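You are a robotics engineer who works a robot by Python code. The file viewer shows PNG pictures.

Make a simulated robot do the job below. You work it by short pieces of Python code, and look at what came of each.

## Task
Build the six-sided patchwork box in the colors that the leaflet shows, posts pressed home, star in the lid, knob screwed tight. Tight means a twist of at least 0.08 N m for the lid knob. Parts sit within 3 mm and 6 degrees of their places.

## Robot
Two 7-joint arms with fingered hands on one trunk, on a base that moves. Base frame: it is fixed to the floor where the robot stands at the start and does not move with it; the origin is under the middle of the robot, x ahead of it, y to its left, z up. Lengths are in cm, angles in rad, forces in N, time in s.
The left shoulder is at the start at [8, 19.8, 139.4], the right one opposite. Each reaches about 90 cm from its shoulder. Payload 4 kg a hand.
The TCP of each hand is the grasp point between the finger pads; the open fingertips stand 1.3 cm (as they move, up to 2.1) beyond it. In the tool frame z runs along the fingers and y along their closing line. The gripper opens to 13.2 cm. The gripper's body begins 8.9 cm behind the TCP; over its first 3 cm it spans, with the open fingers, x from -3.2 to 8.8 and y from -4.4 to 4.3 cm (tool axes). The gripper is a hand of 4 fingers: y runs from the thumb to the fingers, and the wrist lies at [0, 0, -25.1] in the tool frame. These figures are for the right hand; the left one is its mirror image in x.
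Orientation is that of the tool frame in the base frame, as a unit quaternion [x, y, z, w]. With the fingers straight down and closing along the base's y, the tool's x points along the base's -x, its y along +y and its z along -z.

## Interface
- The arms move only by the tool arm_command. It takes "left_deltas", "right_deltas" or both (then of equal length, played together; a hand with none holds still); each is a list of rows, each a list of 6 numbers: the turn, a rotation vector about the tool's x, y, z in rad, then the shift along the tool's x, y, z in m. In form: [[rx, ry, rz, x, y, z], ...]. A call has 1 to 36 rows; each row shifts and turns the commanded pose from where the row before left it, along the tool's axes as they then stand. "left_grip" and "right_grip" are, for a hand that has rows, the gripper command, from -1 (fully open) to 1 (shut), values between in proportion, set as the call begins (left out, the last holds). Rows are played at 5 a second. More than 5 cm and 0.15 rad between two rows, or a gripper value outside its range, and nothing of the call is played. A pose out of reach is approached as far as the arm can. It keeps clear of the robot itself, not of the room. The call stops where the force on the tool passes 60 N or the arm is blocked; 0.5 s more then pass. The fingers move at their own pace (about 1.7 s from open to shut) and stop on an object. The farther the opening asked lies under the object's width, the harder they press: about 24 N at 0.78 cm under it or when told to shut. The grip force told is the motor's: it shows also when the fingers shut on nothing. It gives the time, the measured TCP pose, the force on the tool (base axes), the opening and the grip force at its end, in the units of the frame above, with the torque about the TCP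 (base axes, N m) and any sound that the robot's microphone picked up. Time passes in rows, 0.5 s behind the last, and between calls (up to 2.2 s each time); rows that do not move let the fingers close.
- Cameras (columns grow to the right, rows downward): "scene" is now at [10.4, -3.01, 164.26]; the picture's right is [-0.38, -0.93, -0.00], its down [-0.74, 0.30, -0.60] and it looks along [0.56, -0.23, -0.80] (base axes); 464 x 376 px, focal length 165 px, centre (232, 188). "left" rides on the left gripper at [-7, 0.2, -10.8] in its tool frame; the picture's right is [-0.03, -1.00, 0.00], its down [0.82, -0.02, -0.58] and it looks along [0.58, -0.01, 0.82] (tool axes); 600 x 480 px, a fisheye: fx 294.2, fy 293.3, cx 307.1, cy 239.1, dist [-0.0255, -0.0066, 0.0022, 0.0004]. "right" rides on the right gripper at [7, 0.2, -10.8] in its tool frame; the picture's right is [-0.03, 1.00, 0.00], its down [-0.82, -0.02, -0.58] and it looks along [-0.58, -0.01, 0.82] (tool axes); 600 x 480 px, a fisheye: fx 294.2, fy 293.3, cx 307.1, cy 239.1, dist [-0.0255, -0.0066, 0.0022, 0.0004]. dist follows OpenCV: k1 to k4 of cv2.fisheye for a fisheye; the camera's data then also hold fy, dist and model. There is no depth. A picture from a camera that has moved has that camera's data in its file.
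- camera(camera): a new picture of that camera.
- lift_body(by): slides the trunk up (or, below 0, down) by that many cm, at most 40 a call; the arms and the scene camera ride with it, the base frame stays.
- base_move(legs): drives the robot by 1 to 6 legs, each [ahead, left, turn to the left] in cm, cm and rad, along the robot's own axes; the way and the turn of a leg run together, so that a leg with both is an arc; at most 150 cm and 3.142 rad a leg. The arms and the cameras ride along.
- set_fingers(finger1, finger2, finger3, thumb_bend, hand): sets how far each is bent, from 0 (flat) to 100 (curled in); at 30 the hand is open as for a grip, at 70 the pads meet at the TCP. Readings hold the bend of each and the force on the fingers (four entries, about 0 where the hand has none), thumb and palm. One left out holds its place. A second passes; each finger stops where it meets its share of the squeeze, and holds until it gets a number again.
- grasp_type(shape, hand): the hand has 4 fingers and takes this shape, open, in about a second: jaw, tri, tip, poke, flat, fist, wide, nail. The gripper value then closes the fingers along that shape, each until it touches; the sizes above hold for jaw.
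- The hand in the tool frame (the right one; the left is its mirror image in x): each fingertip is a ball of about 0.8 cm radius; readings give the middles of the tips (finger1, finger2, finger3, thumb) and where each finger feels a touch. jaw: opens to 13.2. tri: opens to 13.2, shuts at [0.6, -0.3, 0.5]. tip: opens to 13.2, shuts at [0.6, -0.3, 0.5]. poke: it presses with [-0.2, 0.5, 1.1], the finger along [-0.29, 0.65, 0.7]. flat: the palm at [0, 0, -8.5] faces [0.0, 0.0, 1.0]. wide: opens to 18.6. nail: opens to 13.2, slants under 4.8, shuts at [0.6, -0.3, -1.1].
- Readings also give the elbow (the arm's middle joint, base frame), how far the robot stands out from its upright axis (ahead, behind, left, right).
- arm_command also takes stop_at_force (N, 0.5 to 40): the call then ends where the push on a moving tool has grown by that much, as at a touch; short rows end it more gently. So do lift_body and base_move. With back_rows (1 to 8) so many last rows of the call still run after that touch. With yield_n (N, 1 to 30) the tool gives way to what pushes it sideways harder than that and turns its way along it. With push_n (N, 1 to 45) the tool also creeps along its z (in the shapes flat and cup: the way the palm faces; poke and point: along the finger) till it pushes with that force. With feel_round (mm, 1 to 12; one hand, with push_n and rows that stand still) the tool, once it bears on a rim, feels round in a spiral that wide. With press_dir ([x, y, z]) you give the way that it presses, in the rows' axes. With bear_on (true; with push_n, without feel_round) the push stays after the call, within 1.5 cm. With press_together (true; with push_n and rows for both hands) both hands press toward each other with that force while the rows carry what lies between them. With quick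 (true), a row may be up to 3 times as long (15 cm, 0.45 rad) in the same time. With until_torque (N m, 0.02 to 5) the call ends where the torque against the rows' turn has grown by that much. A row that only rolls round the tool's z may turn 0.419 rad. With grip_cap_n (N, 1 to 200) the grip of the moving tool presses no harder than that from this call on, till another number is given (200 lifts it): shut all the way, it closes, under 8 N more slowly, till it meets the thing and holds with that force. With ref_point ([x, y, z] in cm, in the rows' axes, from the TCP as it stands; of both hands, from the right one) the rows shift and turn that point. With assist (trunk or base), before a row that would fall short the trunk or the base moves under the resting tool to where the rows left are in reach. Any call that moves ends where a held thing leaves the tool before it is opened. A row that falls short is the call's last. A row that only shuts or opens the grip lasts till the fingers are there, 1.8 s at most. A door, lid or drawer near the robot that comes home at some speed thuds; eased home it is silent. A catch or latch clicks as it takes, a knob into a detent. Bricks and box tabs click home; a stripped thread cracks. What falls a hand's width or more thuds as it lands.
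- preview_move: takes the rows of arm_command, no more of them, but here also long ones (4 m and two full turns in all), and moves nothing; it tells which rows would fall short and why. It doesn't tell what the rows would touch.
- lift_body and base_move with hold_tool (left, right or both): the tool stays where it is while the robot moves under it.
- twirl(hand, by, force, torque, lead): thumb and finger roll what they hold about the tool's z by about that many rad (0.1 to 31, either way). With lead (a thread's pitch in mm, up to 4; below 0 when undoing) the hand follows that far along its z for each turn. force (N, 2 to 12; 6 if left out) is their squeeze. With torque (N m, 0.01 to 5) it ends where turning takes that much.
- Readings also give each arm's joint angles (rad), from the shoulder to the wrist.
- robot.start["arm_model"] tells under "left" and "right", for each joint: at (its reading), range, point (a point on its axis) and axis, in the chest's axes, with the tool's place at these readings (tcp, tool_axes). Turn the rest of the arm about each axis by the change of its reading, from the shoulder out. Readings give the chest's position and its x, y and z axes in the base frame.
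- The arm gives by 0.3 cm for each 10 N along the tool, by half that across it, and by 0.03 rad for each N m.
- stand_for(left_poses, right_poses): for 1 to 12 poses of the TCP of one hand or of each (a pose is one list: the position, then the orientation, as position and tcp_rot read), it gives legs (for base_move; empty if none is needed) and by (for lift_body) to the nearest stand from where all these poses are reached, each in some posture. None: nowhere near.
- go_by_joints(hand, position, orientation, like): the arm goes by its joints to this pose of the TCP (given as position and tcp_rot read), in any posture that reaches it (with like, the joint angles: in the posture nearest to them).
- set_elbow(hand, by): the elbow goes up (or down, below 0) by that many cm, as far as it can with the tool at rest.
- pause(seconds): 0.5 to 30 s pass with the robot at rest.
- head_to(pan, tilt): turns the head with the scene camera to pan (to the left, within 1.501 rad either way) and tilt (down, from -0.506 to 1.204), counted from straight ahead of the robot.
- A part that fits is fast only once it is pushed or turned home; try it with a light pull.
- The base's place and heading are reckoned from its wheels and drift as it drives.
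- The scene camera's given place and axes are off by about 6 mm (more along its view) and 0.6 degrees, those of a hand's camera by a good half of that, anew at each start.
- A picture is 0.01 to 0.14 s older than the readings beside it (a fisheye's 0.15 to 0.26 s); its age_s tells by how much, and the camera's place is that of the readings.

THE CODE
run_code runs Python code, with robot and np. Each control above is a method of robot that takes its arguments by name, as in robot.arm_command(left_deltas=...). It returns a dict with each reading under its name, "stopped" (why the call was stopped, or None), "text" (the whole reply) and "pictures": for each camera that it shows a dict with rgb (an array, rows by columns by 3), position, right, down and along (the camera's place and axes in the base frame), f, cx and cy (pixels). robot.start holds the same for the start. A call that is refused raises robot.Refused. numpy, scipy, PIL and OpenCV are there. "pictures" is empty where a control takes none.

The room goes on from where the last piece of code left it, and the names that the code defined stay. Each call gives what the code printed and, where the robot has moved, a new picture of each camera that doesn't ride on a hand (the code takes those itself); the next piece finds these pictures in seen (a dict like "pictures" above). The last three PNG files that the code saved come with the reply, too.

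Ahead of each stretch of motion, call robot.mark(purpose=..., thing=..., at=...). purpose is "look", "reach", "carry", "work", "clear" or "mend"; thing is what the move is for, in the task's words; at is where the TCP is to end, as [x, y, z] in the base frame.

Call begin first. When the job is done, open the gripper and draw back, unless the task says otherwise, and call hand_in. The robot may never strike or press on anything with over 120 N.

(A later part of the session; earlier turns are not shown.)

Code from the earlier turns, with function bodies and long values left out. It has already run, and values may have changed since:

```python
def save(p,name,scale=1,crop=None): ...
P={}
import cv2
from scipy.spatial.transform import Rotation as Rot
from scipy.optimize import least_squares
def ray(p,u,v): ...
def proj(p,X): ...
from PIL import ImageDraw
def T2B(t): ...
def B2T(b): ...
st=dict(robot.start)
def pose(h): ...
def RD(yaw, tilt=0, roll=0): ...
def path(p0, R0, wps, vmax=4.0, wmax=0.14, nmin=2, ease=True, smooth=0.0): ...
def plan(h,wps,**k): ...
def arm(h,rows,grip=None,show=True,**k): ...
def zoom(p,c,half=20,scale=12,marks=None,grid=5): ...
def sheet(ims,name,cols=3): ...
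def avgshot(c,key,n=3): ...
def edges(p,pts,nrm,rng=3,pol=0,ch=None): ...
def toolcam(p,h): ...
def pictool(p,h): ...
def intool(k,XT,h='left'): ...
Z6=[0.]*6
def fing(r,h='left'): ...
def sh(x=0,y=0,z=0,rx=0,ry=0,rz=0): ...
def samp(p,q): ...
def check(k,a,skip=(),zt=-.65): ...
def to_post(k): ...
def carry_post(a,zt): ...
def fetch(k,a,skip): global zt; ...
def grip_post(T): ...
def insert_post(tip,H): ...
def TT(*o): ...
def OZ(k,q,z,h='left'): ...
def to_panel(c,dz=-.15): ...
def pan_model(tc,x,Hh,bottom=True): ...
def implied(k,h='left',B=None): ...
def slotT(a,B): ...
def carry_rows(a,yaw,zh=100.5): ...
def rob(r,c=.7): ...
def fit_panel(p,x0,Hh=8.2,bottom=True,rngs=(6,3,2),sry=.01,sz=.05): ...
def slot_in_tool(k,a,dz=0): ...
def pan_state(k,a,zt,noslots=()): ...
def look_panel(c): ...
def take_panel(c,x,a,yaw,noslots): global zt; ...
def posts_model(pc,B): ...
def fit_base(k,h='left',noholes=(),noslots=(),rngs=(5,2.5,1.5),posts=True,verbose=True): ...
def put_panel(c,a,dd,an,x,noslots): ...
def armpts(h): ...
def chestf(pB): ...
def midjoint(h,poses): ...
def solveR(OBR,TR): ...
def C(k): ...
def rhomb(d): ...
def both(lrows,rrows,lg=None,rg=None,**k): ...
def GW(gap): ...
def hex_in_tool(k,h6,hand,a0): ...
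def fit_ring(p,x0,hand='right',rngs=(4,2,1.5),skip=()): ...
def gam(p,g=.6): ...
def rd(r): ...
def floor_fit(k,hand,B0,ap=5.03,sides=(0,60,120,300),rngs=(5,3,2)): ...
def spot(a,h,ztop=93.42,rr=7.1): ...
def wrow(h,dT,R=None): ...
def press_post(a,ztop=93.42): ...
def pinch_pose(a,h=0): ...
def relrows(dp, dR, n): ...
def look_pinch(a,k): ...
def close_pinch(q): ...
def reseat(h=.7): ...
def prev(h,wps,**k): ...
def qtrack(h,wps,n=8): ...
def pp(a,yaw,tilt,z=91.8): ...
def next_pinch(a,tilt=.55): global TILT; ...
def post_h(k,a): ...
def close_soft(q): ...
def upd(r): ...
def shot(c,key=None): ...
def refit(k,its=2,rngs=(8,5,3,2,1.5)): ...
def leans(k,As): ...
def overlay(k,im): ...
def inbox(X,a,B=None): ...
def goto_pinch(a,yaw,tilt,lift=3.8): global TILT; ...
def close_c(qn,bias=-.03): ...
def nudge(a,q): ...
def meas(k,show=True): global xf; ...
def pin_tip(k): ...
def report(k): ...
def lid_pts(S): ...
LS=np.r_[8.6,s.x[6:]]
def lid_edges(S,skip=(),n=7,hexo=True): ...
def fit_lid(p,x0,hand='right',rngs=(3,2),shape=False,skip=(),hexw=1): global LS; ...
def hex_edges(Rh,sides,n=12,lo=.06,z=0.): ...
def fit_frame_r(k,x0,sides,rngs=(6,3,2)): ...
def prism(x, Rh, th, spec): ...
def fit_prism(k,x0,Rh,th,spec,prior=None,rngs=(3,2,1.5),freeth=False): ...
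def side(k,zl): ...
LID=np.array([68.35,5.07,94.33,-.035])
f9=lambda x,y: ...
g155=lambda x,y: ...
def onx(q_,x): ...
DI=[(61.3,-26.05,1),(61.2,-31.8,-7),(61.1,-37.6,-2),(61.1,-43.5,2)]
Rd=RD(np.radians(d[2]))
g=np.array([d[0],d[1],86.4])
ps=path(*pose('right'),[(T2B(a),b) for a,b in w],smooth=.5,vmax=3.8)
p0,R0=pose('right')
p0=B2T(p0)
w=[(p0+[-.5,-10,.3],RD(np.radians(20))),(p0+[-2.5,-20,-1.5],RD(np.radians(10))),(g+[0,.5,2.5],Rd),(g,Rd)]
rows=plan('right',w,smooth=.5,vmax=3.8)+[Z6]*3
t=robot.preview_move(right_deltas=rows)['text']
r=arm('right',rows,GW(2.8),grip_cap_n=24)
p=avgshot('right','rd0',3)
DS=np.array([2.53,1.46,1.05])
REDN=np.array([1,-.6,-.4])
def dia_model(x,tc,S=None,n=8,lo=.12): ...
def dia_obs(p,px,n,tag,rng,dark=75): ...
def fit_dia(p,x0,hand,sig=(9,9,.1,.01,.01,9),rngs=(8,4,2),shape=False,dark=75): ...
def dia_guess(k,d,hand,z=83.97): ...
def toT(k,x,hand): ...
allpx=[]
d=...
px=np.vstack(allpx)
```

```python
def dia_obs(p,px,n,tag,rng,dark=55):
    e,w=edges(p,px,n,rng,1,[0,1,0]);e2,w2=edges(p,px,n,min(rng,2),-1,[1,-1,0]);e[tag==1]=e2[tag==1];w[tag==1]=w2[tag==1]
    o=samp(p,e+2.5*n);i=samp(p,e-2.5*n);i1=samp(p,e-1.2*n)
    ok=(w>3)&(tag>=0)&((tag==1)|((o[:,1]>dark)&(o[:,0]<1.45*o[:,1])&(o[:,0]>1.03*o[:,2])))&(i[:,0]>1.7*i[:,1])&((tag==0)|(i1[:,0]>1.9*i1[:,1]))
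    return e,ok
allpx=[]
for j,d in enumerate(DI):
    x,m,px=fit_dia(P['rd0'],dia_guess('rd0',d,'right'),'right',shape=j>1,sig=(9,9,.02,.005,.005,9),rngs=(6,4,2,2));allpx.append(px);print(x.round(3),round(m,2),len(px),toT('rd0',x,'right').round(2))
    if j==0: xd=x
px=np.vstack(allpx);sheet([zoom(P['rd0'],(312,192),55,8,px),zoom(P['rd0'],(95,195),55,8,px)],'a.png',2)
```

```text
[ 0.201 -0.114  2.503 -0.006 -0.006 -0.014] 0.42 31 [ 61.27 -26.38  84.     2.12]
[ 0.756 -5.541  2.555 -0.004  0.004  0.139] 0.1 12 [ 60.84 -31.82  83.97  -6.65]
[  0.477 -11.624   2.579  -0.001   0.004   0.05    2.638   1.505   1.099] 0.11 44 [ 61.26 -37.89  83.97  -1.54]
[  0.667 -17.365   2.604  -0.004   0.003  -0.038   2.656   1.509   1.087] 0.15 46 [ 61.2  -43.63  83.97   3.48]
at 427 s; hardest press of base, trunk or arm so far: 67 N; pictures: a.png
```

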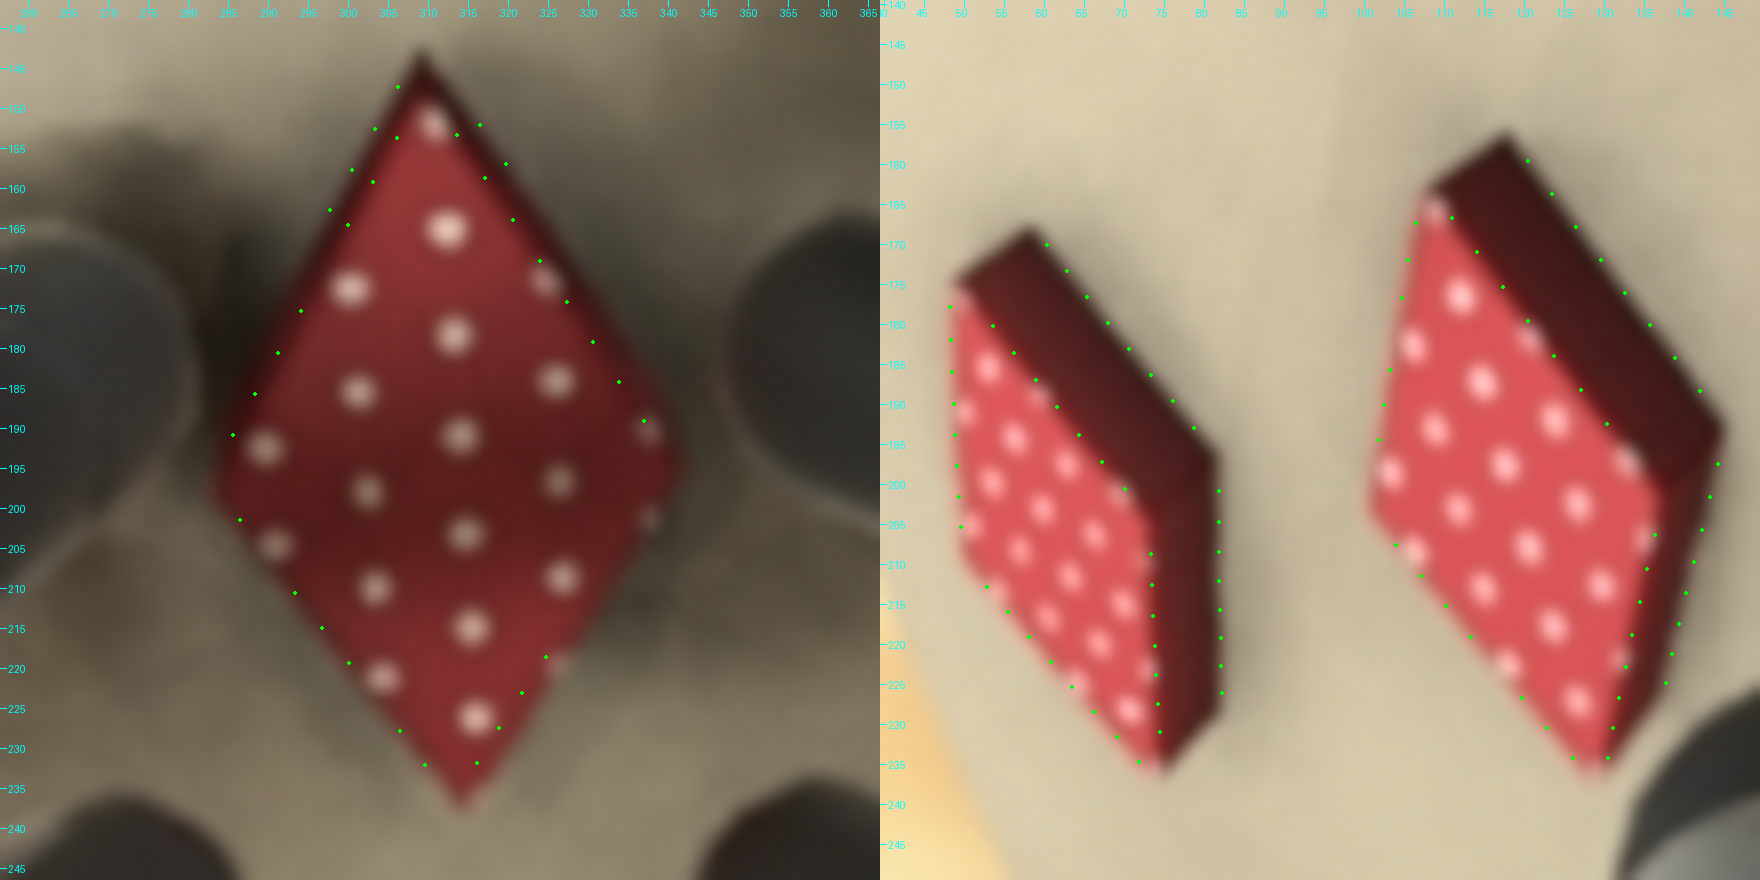

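```python
DS=np.array([2.6,1.5,1.08])
for j,d in enumerate(DI):
    x,m,px=fit_dia(P['rd0'],dia_guess('rd0',d,'right',84.02),'right',sig=(9,9,.1,.005,.005,9),rngs=(6,4,2,2));print(x.round(3),round(m,2),len(px),toT('rd0',x,'right').round(2))
    if j==0: xd=x
print(xd)
dz=st['right_position'][2]-84.42
rows=[sh(xd[0]*.7+.03,xd[1]*.7,.7,0,0,xd[5]),sh(xd[0]*.3,xd[1]*.3,dz-1.15),sh(z=.3),sh(z=.15),Z6,Z6]
r=arm('right',rows,GW(2.3),show=False,stop_at_force=3);print(B2T(r['right_position']),r['right_finger forces'],r.get('right_mean force'),r['stopped'])
p=avgshot('right','rd1',2);x1,m,px=fit_dia(p,[0,0,.35,0,0,0],'right',sig=(9,9,.2,.005,.005,9));print(x1,m,len(px));zoom(p,(312,215),65,8,px).save('a.png')
```

```text
[ 0.247 -0.083  2.336 -0.003 -0.004 -0.037] 0.33 32 [ 61.22 -26.35  84.17   3.45]
[ 0.724 -5.507  2.44  -0.002  0.003  0.139] 0.13 14 [ 60.87 -31.78  84.08  -6.64]
[  0.536 -11.52    2.459  -0.003   0.003   0.049] 0.14 45 [ 61.2  -37.79  84.09  -1.51]
[  0.742 -17.168   2.446  -0.003   0.003  -0.038] 0.12 46 [ 61.12 -43.44  84.13   3.47]
[ 0.247 -0.083  2.336 -0.003 -0.004 -0.037]
[ 61.172 -26.168  84.22 ] [0.2, 0.7, 0.3, 0.0, 0.8, 0.0] [0.32, -0.25, 1.91] None
[ 0.027 -0.012  0.275 -0.003 -0.002 -0.007] 0.23994507623381697 25
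at 429 s; hardest press of base, trunk or arm so far: 67 N; pictures: scene, a.png
```

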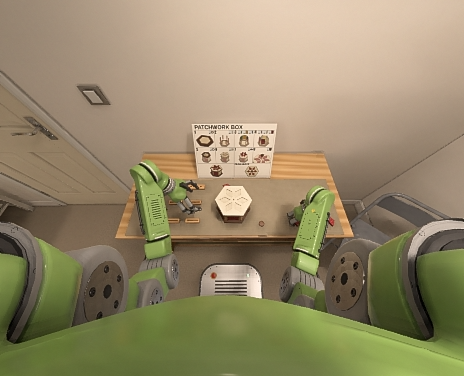

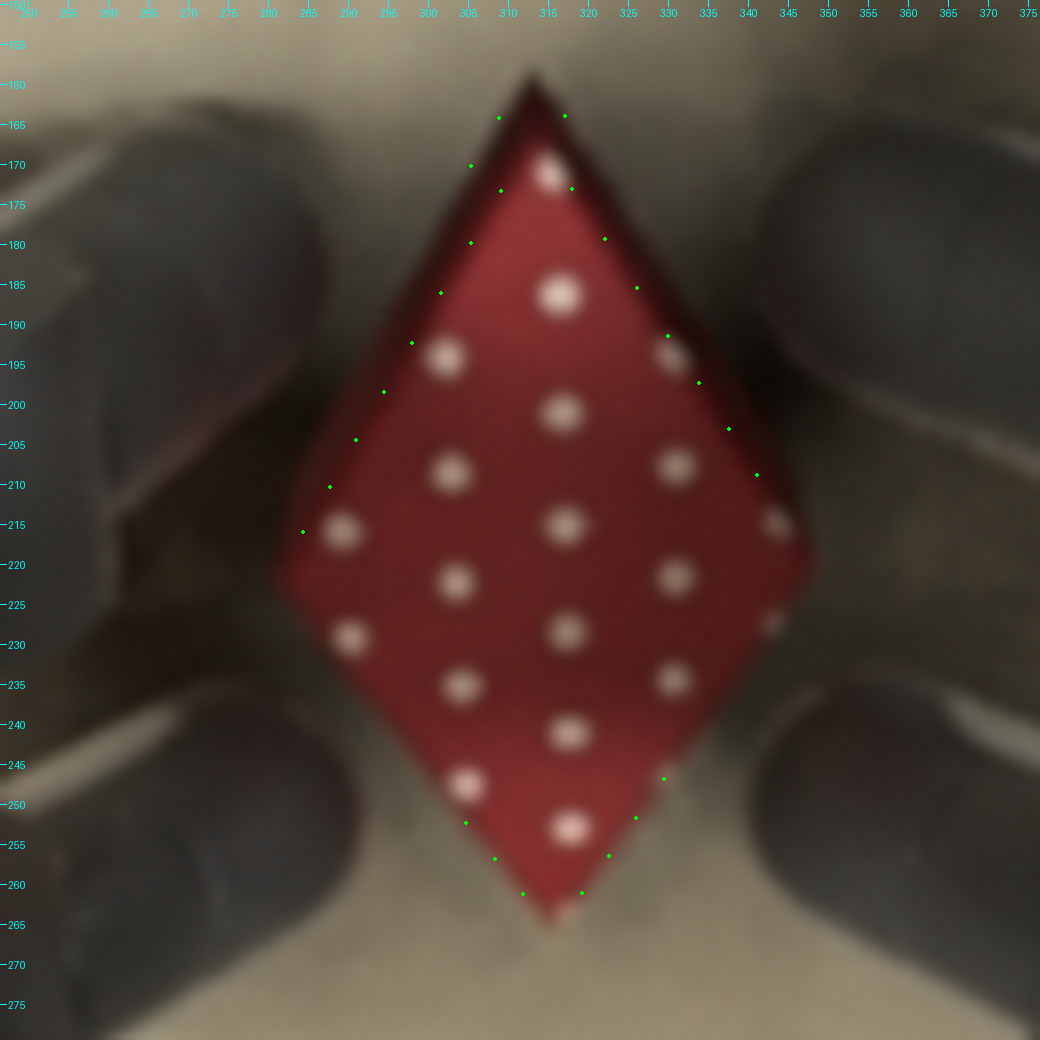

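```python
r=arm('right',[sh(z=-.05)]+[Z6]*5,1,grip_cap_n=5,show=False);fing(r,'right');print(r.get('right_mean force'),r['time_s'])
if min(np.array(r['right_finger forces'])[[0,1,2,4]])<1: r=upd(robot.pause(seconds=.8));fing(r,'right')
p=avgshot('right','rd1',2);x1,m,px=fit_dia(p,x1,'right',sig=(9,9,.2,.01,.01,9));print(x1,m,len(px));zoom(p,(312,215),65,8,px).save('a.png')
```

```text
{'finger_gap': 0.52, 'finger_force': 5.0, 'bend': [68.0, 68.0, 68.0, 69.0], 'finger forces': [4.3, 4.2, 3.8, 0.1, 6.7, 0.0], 'fingertips': [[1.8, 1.14, 0.5], [-1.72, 1.22, 0.45], [-1.77, -1.13, 0.47], [1.9, -0.99, 0.53]], 'touch': [[1.62, 0.7, 0.51], [-1.48, 0.67, 0.49], [-1.67, -0.65, 0.46], [1.6, -0.71, 0.84]]}
[-0.25, -0.77, 2.95] 430.3
[ 0.143 -0.014  0.012 -0.011  0.001 -0.006] 0.28867584381434064 15
at 430 s; hardest press of base, trunk or arm so far: 67 N; pictures: scene, a.png
```

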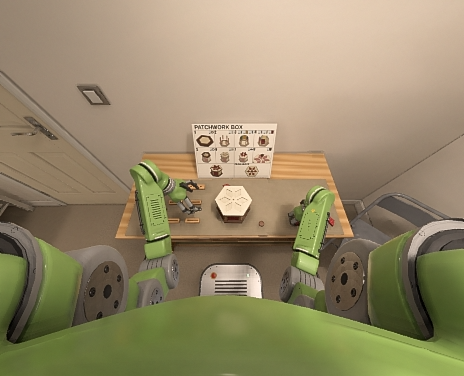

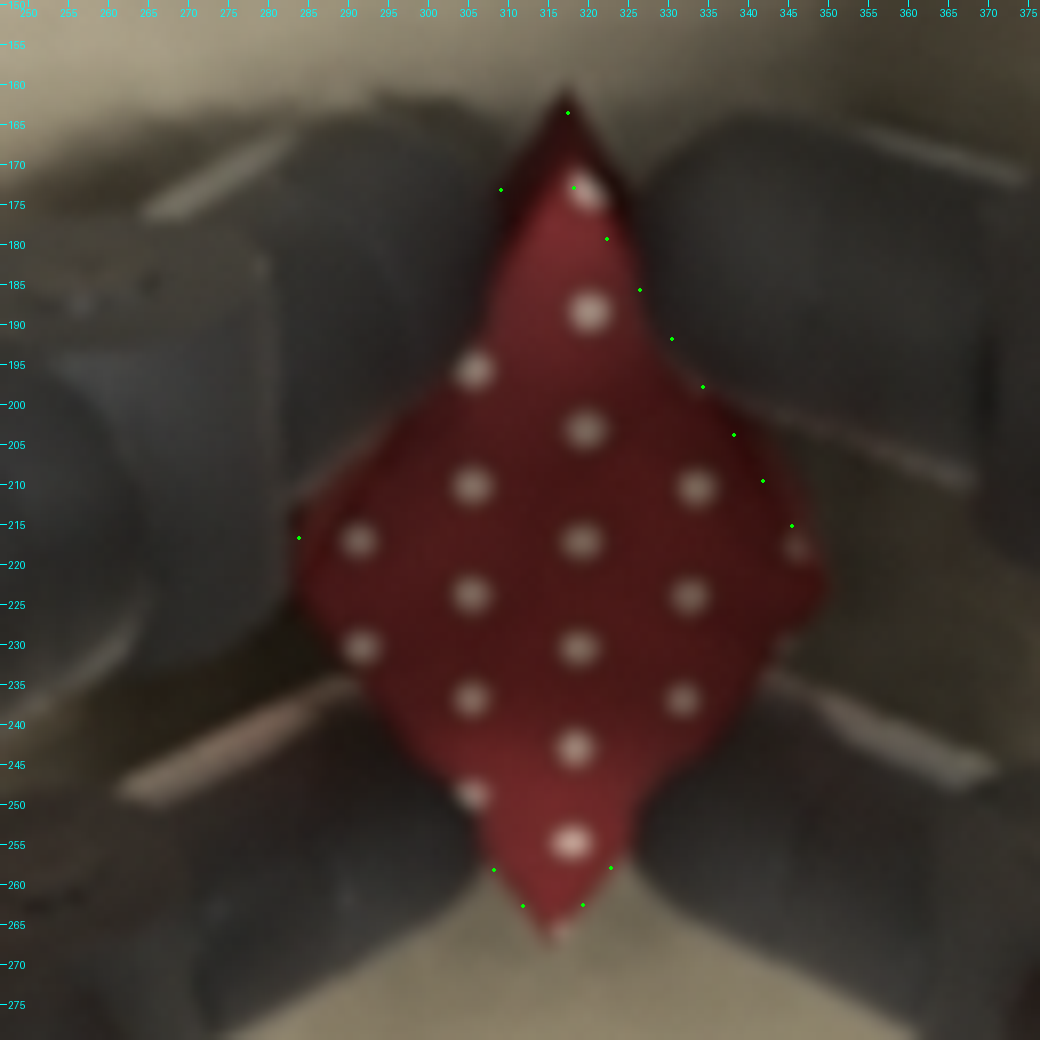

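```python
from scipy.ndimage import gaussian_filter,maximum_filter
def find_dots(p,x,hand,marg=.12):
    tc=toolcam(p,hand);img=np.asarray(p['rgb'],float);g=img[...,1]*.5+img[...,2]*.5
    L=gaussian_filter(g,1.1)-gaussian_filter(g,4.)
    c=proj(tc,x[:3]);mx=(L==maximum_filter(L,7))&(L>8);ys,xs=np.nonzero(mx);R=Rot.from_rotvec(x[3:6]).as_matrix();out=[]
    for yy,xx in zip(ys,xs):
        if abs(xx-c[0])>70 or abs(yy-c[1])>80: continue
        d=ray(tc,xx,yy);X=tc['position']+d*((x[:3]-tc['position'])@R[:,2])/(d@R[:,2]);q_=R.T@(X-x[:3])
        if abs(q_[0])*.5+abs(q_[1])*.866>1.3-marg: continue
        ring=samp(p,np.array([xx,yy])+5.5*np.c_[np.cos(np.arange(8)*np.pi/4),np.sin(np.arange(8)*np.pi/4)])
        if (ring[:,0]>1.5*ring[:,1]).sum()<6: continue
        w=g[yy-4:yy+5,xx-4:xx+5];bg=np.median(ring[:,1:]);w=np.clip(w-bg-.35*(g[yy,xx]-bg),0,None);Y,X_=np.mgrid[-4:5,-4:5];w=w*(X_**2+Y**2<=17)
        out.append([xx+(w*X_).sum()/w.sum(),yy+(w*Y).sum()/w.sum()])
    return np.array(out)
def back(p,px,x,hand):
    tc=toolcam(p,hand);R=Rot.from_rotvec(x[3:6]).as_matrix();o=[]
    for q_ in px:
        d=ray(tc,*q_);o.append(R.T@(tc['position']+d*((x[:3]-tc['position'])@R[:,2])/(d@R[:,2])-x[:3]))
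    return np.array(o)[:,:2]
xa,m,px=fit_dia(P['dl0'],dia_guess('dl0',(67.9,41.65,114),'left',84.02),'left',sig=(9,9,.2,.005,.005,9),rngs=(8,4,2,1.5));print(xa,m,len(px),toT('dl0',xa,'left'))
xs_,m,_=fit_dia(P['dl0'],xa,'left',sig=(9,9,.01,.005,.005,9),rngs=(2,1.5),shape=True);print(xs_)
da=find_dots(P['dl0'],xa,'left');qa=back(P['dl0'],da,xa,'left');print(qa[np.lexsort((qa[:,0],np.round(qa[:,1]/.6)))].round(2).tolist())
db=find_dots(P['rd0'],xd,'right');qb=back(P['rd0'],db,xd,'right');print(qb[np.lexsort((qb[:,0],np.round(qb[:,1]/.6)))].round(2).tolist())
sheet([zoom(P['dl0'],proj(toolcam(P['dl0'],'left'),xa[:3]),50,9,np.vstack([px,da])),zoom(P['rd0'],(312,192),50,9,db)],'a.png',2)
```

```text
[ 0.076 -0.071  6.686  0.005 -0.005  0.014] 0.13145725553100274 22 [ 67.854  41.641  84.118 113.198]
[ 0.094 -0.071  6.686  0.005 -0.005  0.015  2.579  1.491  1.263]
[[-0.67, -0.72], [0.02, -0.73], [0.72, -0.71], [-1.72, -0.11], [-1.01, -0.12], [-0.33, -0.12], [0.38, -0.1], [1.08, -0.11], [1.77, -0.12], [-1.37, 0.5], [-0.67, 0.5], [0.03, 0.5], [0.73, 0.49], [-0.31, 1.11]]
[[0.26, -1.1], [-0.79, -0.49], [-0.09, -0.49], [0.61, -0.49], [1.3, -0.49], [-1.81, 0.11], [-1.12, 0.11], [-0.43, 0.11], [0.27, 0.12], [0.95, 0.11], [1.64, 0.11], [-0.78, 0.71], [-0.09, 0.71], [0.61, 0.72]]
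at 430 s; hardest press of base, trunk or arm so far: 67 N; pictures: a.png
```

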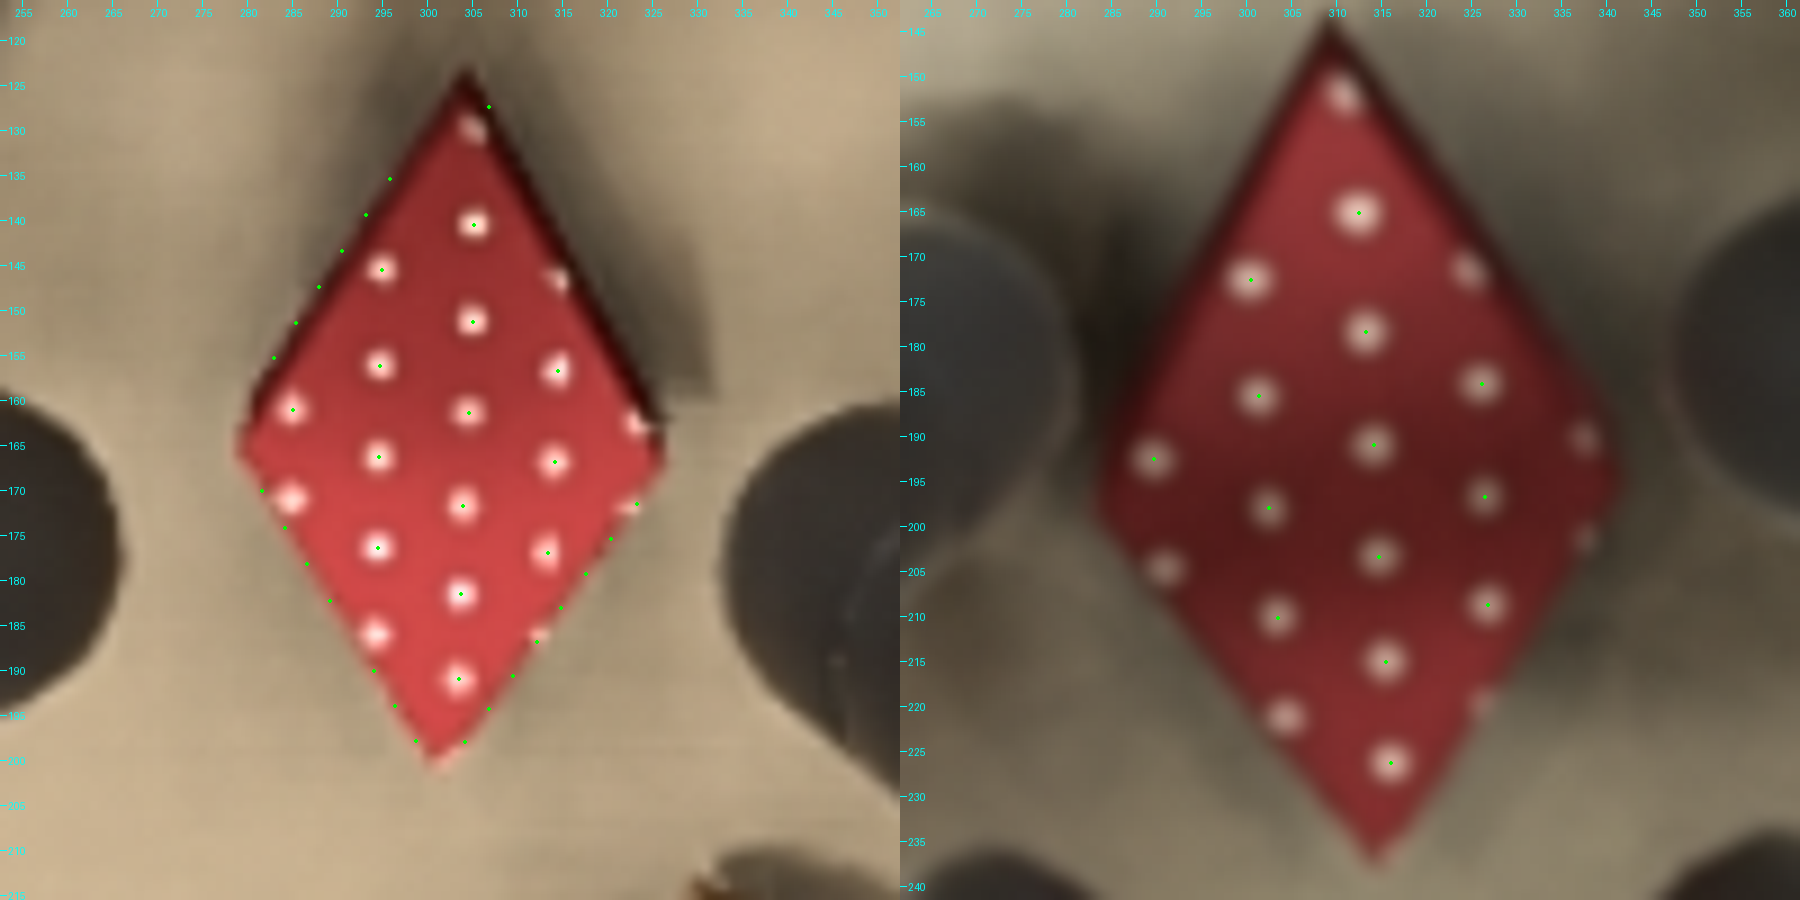

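```python
def lattice(sg,hand):
    o=np.array([-.09,.11])*sg*(1 if hand=='right' else -1)
    return np.array([[o[0]+.7*(i+(.5 if j%2==0 else 0)),o[1]+.6062*j,0] for i in range(-4,4) for j in range(-2,3)])
def fit_dots(p,x0,hand,sg=1,st_=.02,show=False):
    tc=toolcam(p,hand);x=np.array(x0,float);Lt=lattice(sg,hand);d=find_dots(p,x,hand,.13);x0=x.copy()
    for it in range(2):
        q_=back(p,d,x,hand);idx=np.linalg.norm(q_[:,None]-Lt[None,:,:2],axis=2).argmin(1)
        ins=1.3-(np.abs(Lt[idx,0])*.5+np.abs(Lt[idx,1])*.866)>.13
        f=lambda x:np.r_[rob((proj(tc,Lt[idx[ins]]@Rot.from_rotvec(x[3:]).as_matrix().T+x[:3])-d[ins]).ravel(),.25),(x[3:5]-x0[3:5])/st_*.1,(x[2]-x0[2])/.5*.1]
        s=least_squares(f,x);x=s.x
    return x,np.median(np.abs(s.fun[:-3])),d[ins]
print(fit_dots(P['rd0'],xd,'right')[:2]);xg,m,dd=fit_dots(P['rd1'],[0,.05,.27,0,0,0],'right');print(xg,m,len(dd))
def pocketT(a): return np.array([LID[0]+4.085*np.cos(np.radians(a)+LID[3]),LID[1]+4.085*np.sin(np.radians(a)+LID[3]),LID[2]])
def carry_dia(h,a,yaw,xg,hov=1.0,via=()):
    p0,R0=pose(h);p0=B2T(p0);R=RD(np.radians(yaw)+LID[3])@Rot.from_rotvec([0,0,-xg[5]]).as_matrix();g=pocketT(a)+[0,0,1.08+hov]-B2T(R@xg[:3])
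    dv=(p0-g)[:2];n=dv/np.linalg.norm(dv);Rm=R0@Rot.from_rotvec(Rot.from_matrix(R0.T@R).as_rotvec()*.6).as_matrix()
    c=np.r_[LID[:2],0];mid=np.r_[LID[:2]+(p0[:2]-LID[:2])/np.linalg.norm(p0[:2]-LID[:2])*15,g[2]+1.2]
    w=[(p0+[0,0,2.5],R0),*via,(mid+[1.5,0,0],Rm),(g+[*(n*2.5),1.4],R),(g,R)]
    mj=midjoint(h,[(T2B(a_),b_) for a_,b_ in w]);print('q2 min',mj[:,3].min().round(2),'err',mj[:,-1].max().round(2));assert mj[:,3].min()>-.66
    robot.mark(purpose='carry',thing='diamond',at=T2B(g-[0,0,hov]).tolist())
    rows=plan(h,w,smooth=.45,vmax=3.8)+[Z6]*3
    t=robot.preview_move(**{h+'_deltas':rows})['text'];assert t.startswith('every row'),t
    r=arm(h,rows,show=False);print(B2T(r[h+'_position']),r[h+'_finger forces'],r['stopped']);return r
r=carry_dia('right',210,30,xg,.8)
p=avgshot('right','rd2',3);save(p,'a.png',2)
```

```text
(array([ 0.199, -0.081,  2.438, -0.002,  0.005, -0.037]), np.float64(0.06052635397219225))
[-0.024  0.073  0.262 -0.005  0.001  0.033] 0.03787947583466605 14
q2 min -0.55 err 0.0
[64.429  3.26  96.55 ] [4.4, 4.5, 3.9, 0.0, 4.7, 0.1] None
at 433 s; hardest press of base, trunk or arm so far: 67 N; pictures: scene, a.png
```

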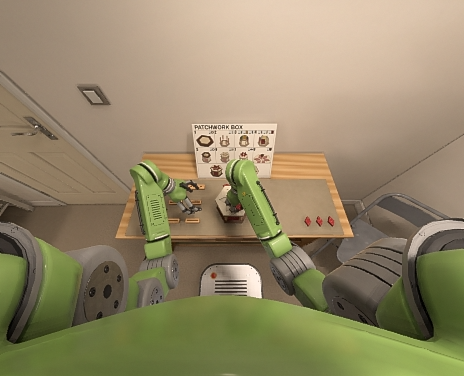

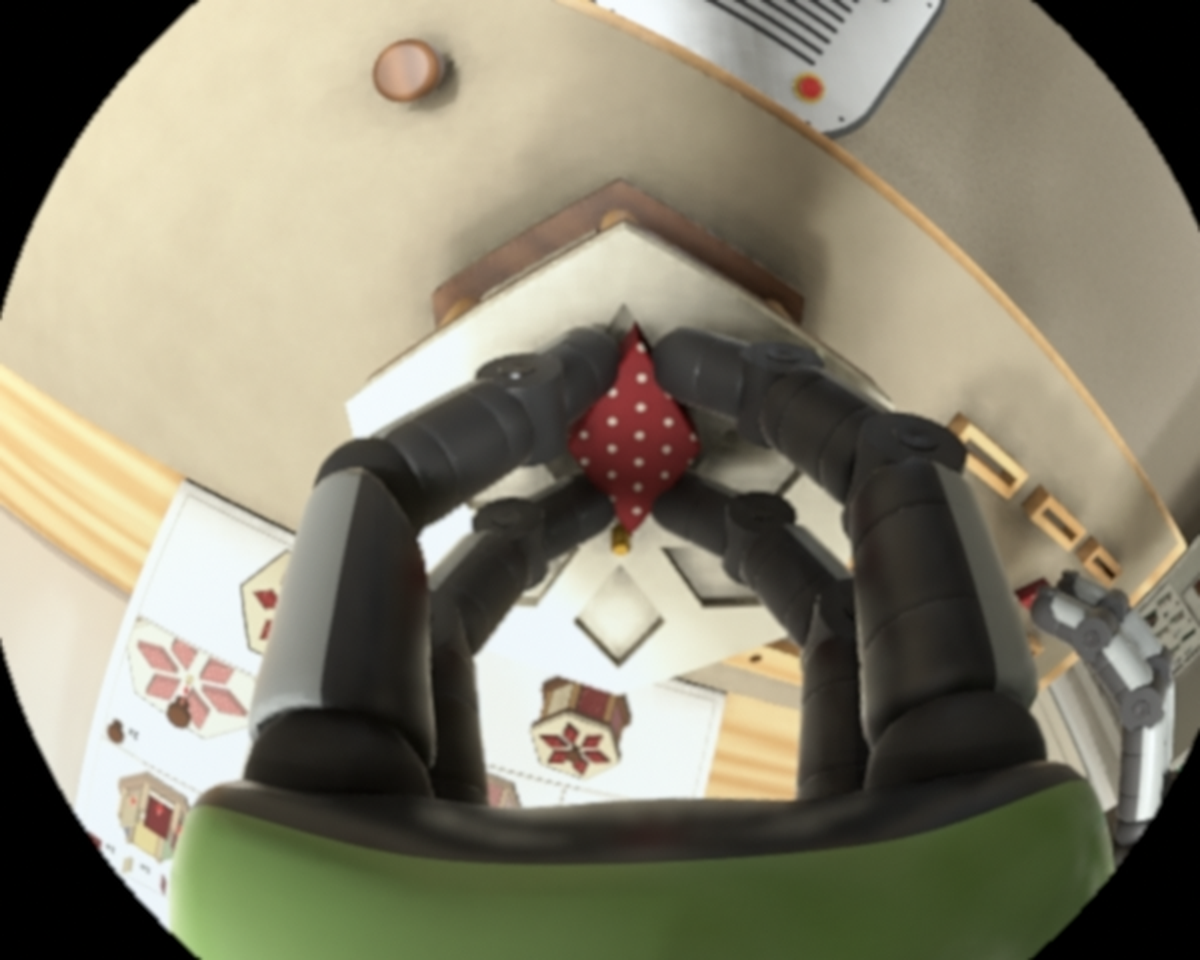

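```python
def hand_mask(p):
    img=np.asarray(p['rgb'],np.float32);v=img.mean(-1);dark=(v<92)&(img[...,0]-img[...,2]<22)
    k=lambda n:cv2.getStructuringElement(cv2.MORPH_ELLIPSE,(n,n))
    m=cv2.morphologyEx(cv2.morphologyEx(dark.astype(np.uint8),cv2.MORPH_CLOSE,k(3)),cv2.MORPH_OPEN,k(11))
    red=((img[...,0]>1.7*img[...,1])&(img[...,0]>1.7*img[...,2])).astype(np.uint8);red=cv2.morphologyEx(cv2.morphologyEx(red,cv2.MORPH_CLOSE,k(9)),cv2.MORPH_OPEN,k(5))
    return cv2.dilate(m,k(11))|cv2.dilate(red,k(7))
def lid_guess(k,hand):
    c=intool(k,LID[:3],hand);dn=intool(k,LID[:3]-[0,0,1],hand)-c;best=None
    for a in range(30,390,60):
        e=intool(k,LID[:3]+[np.cos(np.radians(a)+LID[3]),np.sin(np.radians(a)+LID[3]),0],hand)-c
        if best is None or e[0]>best[0]: best=e
    return np.r_[c,Rot.from_matrix(np.c_[best,np.cross(dn,best),dn]).as_rotvec()]
def fit_lid2(k,hand,x0=None,rngs=(8,5,3,2),filled=()):
    p=P[k];tc=toolcam(p,hand);xp=lid_guess(k,hand);x=xp.copy() if x0 is None else np.array(x0,float);M=hand_mask(p)
    t,Rt=pictool(p,hand);R=Rot.from_rotvec(xp[3:]).as_matrix();skip=[]
    for i in range(6):
        e=B2T(Rt@R@[np.cos(i*np.pi/3),np.sin(i*np.pi/3),0]);a=int(round((np.degrees(np.arctan2(e[1],e[0]))-30)/60)*60+30)%360
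        if a in filled: skip.append(i)
    pts,nr,tag=lid_edges(LS,skip,n=14)
    def mod(x):
        R=Rot.from_rotvec(x[3:6]).as_matrix();X=pts@R.T+x[:3];px=proj(tc,X);d=proj(tc,X+.01*np.cross(nr,[0,0,1.])@R.T)-px;d/=np.linalg.norm(d,axis=1)[:,None];n=np.c_[-d[:,1],d[:,0]]
        n*=np.sign(((proj(tc,X+.01*nr@R.T)-px)*n).sum(1))[:,None];return px,n
    for rng in rngs:
        px,n=mod(x);e,w=edges(p,px,n,rng,1);e2,w2=edges(p,px,n,rng,-1,[0,.3,.7]);e[tag<0]=e2[tag<0];w[tag<0]=w2[tag<0]
        ii=lambda q_:M[np.clip(q_[:,1].round().astype(int),0,479),np.clip(q_[:,0].round().astype(int),0,599)]
        ok=(w>5)&(ii(px)==0)&(ii(e)==0)&(px[:,1]>4)&(px[:,1]<395)&(px[:,0]>20)&(px[:,0]<580)
        s=least_squares(lambda x:np.r_[rob(((mod(x)[0]-e)*n).sum(1),.4)[ok],.3*(x-xp)/[.5,.5,.12,.004,.004,.03]],x);x=s.x
    J=s.jac;sd=np.sqrt(np.diag(np.linalg.inv(J.T@J)))*.3;res=((mod(x)[0]-e)*n).sum(1);inl=ok&(np.abs(res)<.7)
    return x,sd,np.median(np.abs(s.fun[:-6])),mod(x)[0][inl],e[ok&~inl]
def align(k,hand,xg,sg=1,filled=(),name='a.png'):
    p=P[k];tc=toolcam(p,hand);xg,m,dd=fit_dots(p,xg,hand,sg);xl,sd,ml,px,bad=fit_lid2(k,hand,filled=filled)
    Rl=Rot.from_rotvec(xl[3:]).as_matrix();Rd=Rot.from_rotvec(xg[3:]).as_matrix();bot=xg[:3]+1.08*Rd[:,2]
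    c=min([xl[:3]+Rl@[s_*4.085,0,0] for s_ in(1,-1)],key=lambda c:np.linalg.norm(c-bot));d=c-bot;gap=d@Rl[:,2];lat=d-gap*Rl[:,2];rv=Rot.from_matrix(Rl@Rd.T).as_rotvec()
    print('dia',xg.round(3),round(m,2),len(dd));print('lid',xl.round(3),'sd',sd.round(3),round(ml,2),len(px),len(bad));print('=> shift',lat.round(3),'gap',round(gap,2),'turn',rv.round(3))
    t,Rt=pictool(p,hand);print('lid at',B2T(t+Rt@xl[:3]).round(2))
    h,pk=lid_pts(LS);cor=proj(tc,pk.reshape(-1,3)@Rl.T+xl[:3]);V=np.array([[2.6,0,0],[0,1.5,0],[-2.6,0,0],[0,-1.5,0]])@Rd.T+xg[:3]
    im=zoom(gam(p,.8),(310,215),135,5,np.vstack([px,dd]),grid=0);dr=ImageDraw.Draw(im)
    for col,Q in(((255,0,0),bad),((0,0,255),cor),((255,255,0),proj(tc,np.vstack([V,V+1.08*Rd[:,2]])))):
        for q_ in Q: x_,y_=(q_[0]-175+.5)*5,(q_[1]-80+.5)*5;dr.ellipse([x_-2,y_-2,x_+2,y_+2],fill=col)
    im.crop((0,50,1350,1350)).save(name)
    return xg,lat,gap,rv,Rl[:,2]
xg,lat,gap,rv,dn=align('rd2','right',xg)
```

```text
dia [-0.034  0.076  0.275 -0.007  0.     0.037] 0.04 14
lid [-4.023 -0.297  2.183 -0.004  0.004  0.032] sd [0.009 0.004 0.017 0.002 0.002 0.001] 0.24 119 10
=> shift [ 0.091 -0.252  0.001] gap 0.81 turn [ 0.003  0.003 -0.005]
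lid at [68.35  4.79 94.37]
at 433 s; hardest press of base, trunk or arm so far: 67 N; pictures: a.png
```

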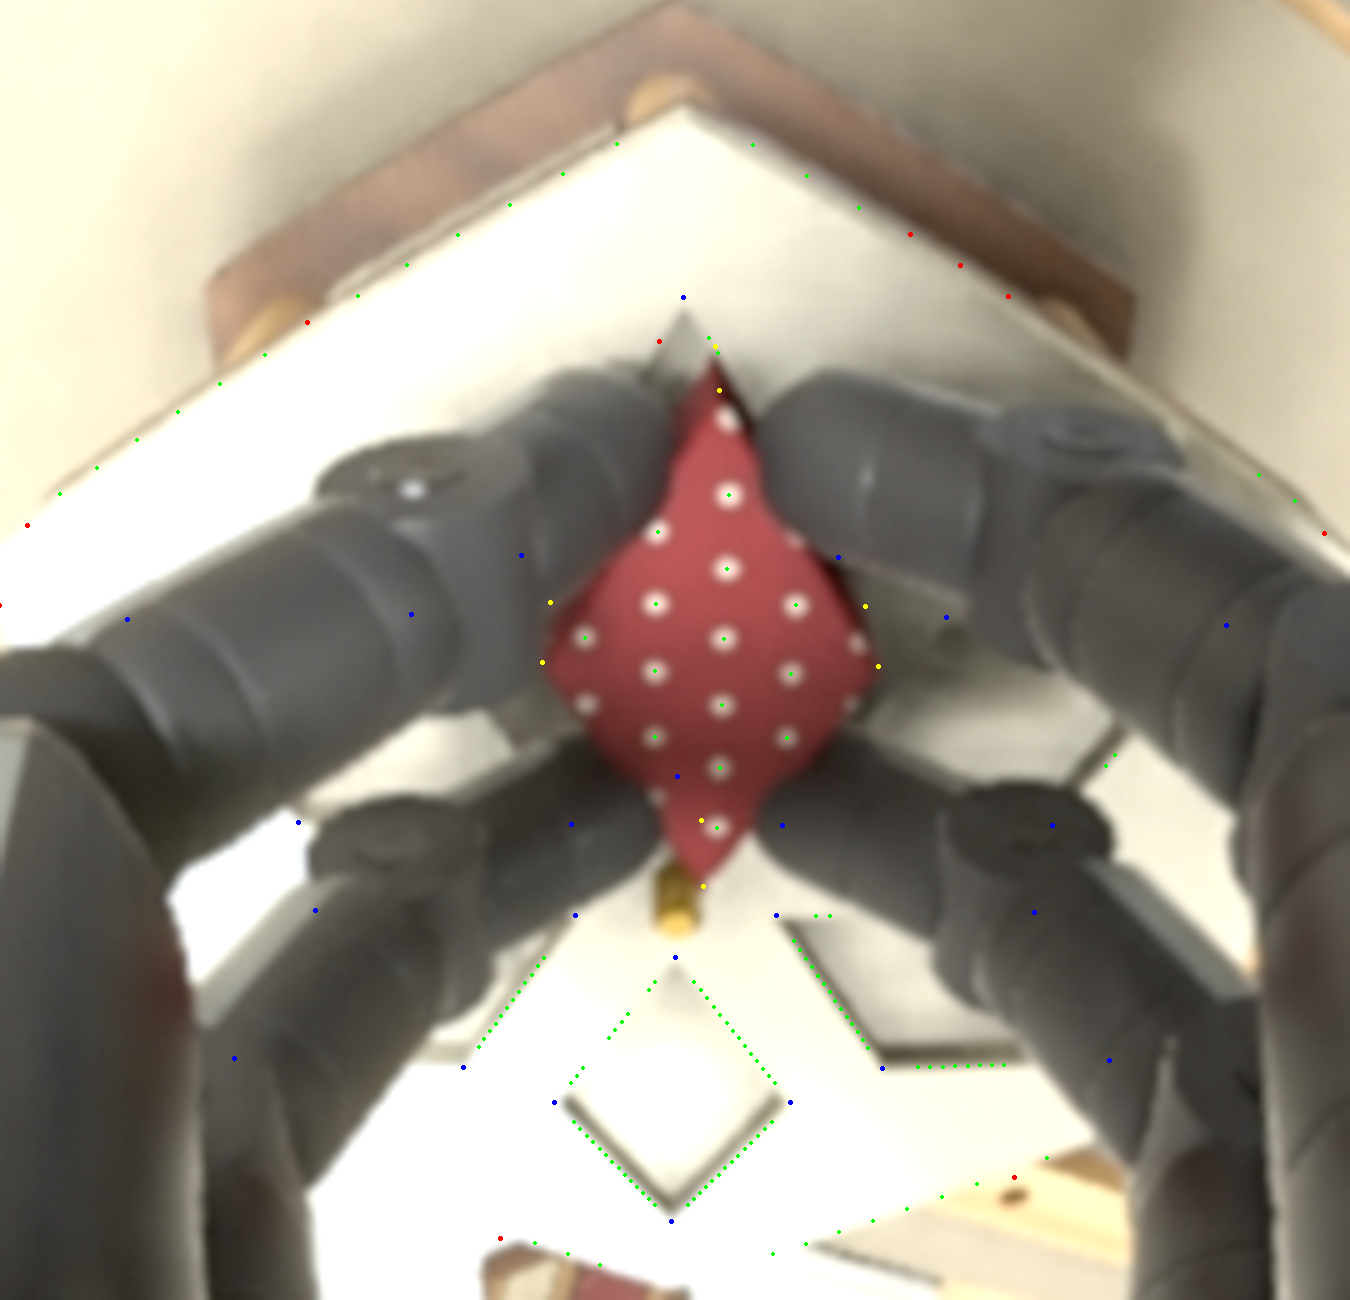

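```python
def step(h,lat,dz,rv,dn,n=2):
    d=lat+dn*dz;rows=[sh(*(d*.6+(lat*.2)),0,0,rv[2]),sh(*(d*.4-lat*.2))] if n==2 else [sh(*d,0,0,rv[2])]
    r=arm(h,rows+[Z6]*3,show=False,stop_at_force=2.);print(B2T(r[h+'_position']),r.get(h+'_mean force'),r['stopped']);return r
r=step('right',lat,gap-.15,rv,dn)
avgshot('right','rd3',3);xg,lat,gap,rv,dn=align('rd3','right',xg)
```

```text
[64.578  2.975 95.94 ] [0.05, -0.18, 0.06] None
dia [-0.036  0.076  0.277 -0.008  0.     0.037] 0.04 14
lid [-4.116 -0.032  1.449 -0.002  0.006  0.039] sd [0.009 0.005 0.016 0.002 0.002 0.001] 0.27 119 7
=> shift [ 0.001  0.041 -0.   ] gap 0.07 turn [0.006 0.005 0.002]
lid at [68.21  4.93 94.44]
at 435 s; hardest press of base, trunk or arm so far: 67 N; pictures: scene, a.png
```

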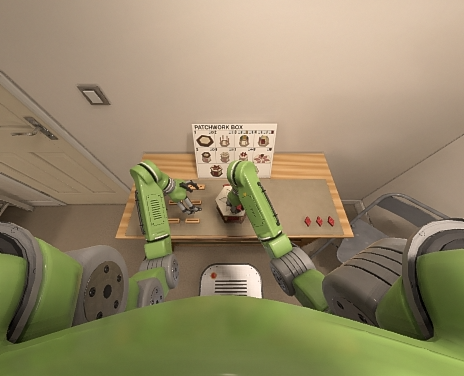

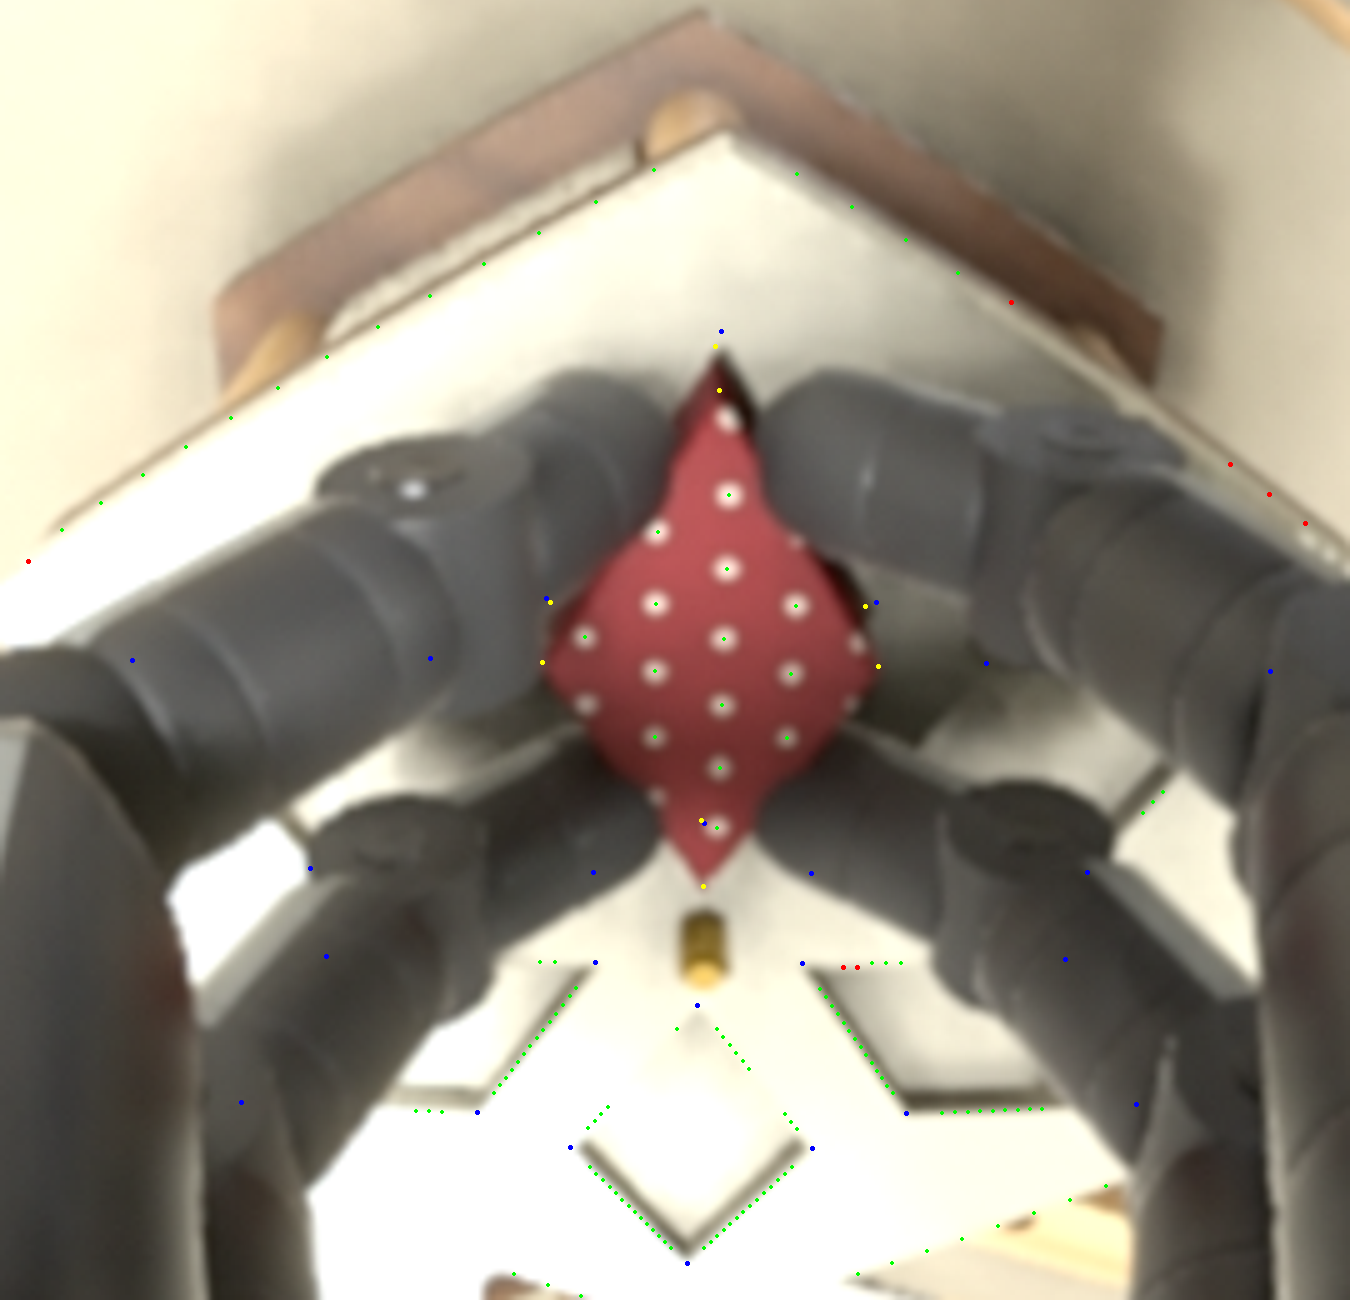

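```python
def seated(k,hand,xg,sg=1,filled=(),name='a.png'):
    return align(k,hand,np.array(xg)+[0,0,.5,0,0,0],sg,filled,name)
robot.mark(purpose='clear',thing='diamond',at=st['right_position'])
r=arm('right',[Z6]*3,GW(1.9),show=False);print(r['right_finger_gap'],r['right_finger forces'],r.get('right_mean force'))
avgshot('right','rd4',3);o=seated('rd4','right',xg)
zoom(gam(avgshot('left','ld4',2),.8),(270,280),60,10,grid=0).save('b.png')
```

```text
1.81 [0.0, 0.0, 0.1, 0.0, 0.0, 0.0] [0.1, 0.07, -0.08]
dia [-0.075  0.156  0.63   0.169  0.114  0.018] 0.06 14
lid [-4.131 -0.062  1.449 -0.006  0.009  0.035] sd [0.009 0.004 0.015 0.001 0.002 0.001] 0.24 127 10
=> shift [-0.095  0.108  0.   ] gap -0.27 turn [-0.172 -0.109  0.018]
lid at [68.23  4.91 94.44]
at 436 s; hardest press of base, trunk or arm so far: 67 N; pictures: scene, a.png, b.png
```

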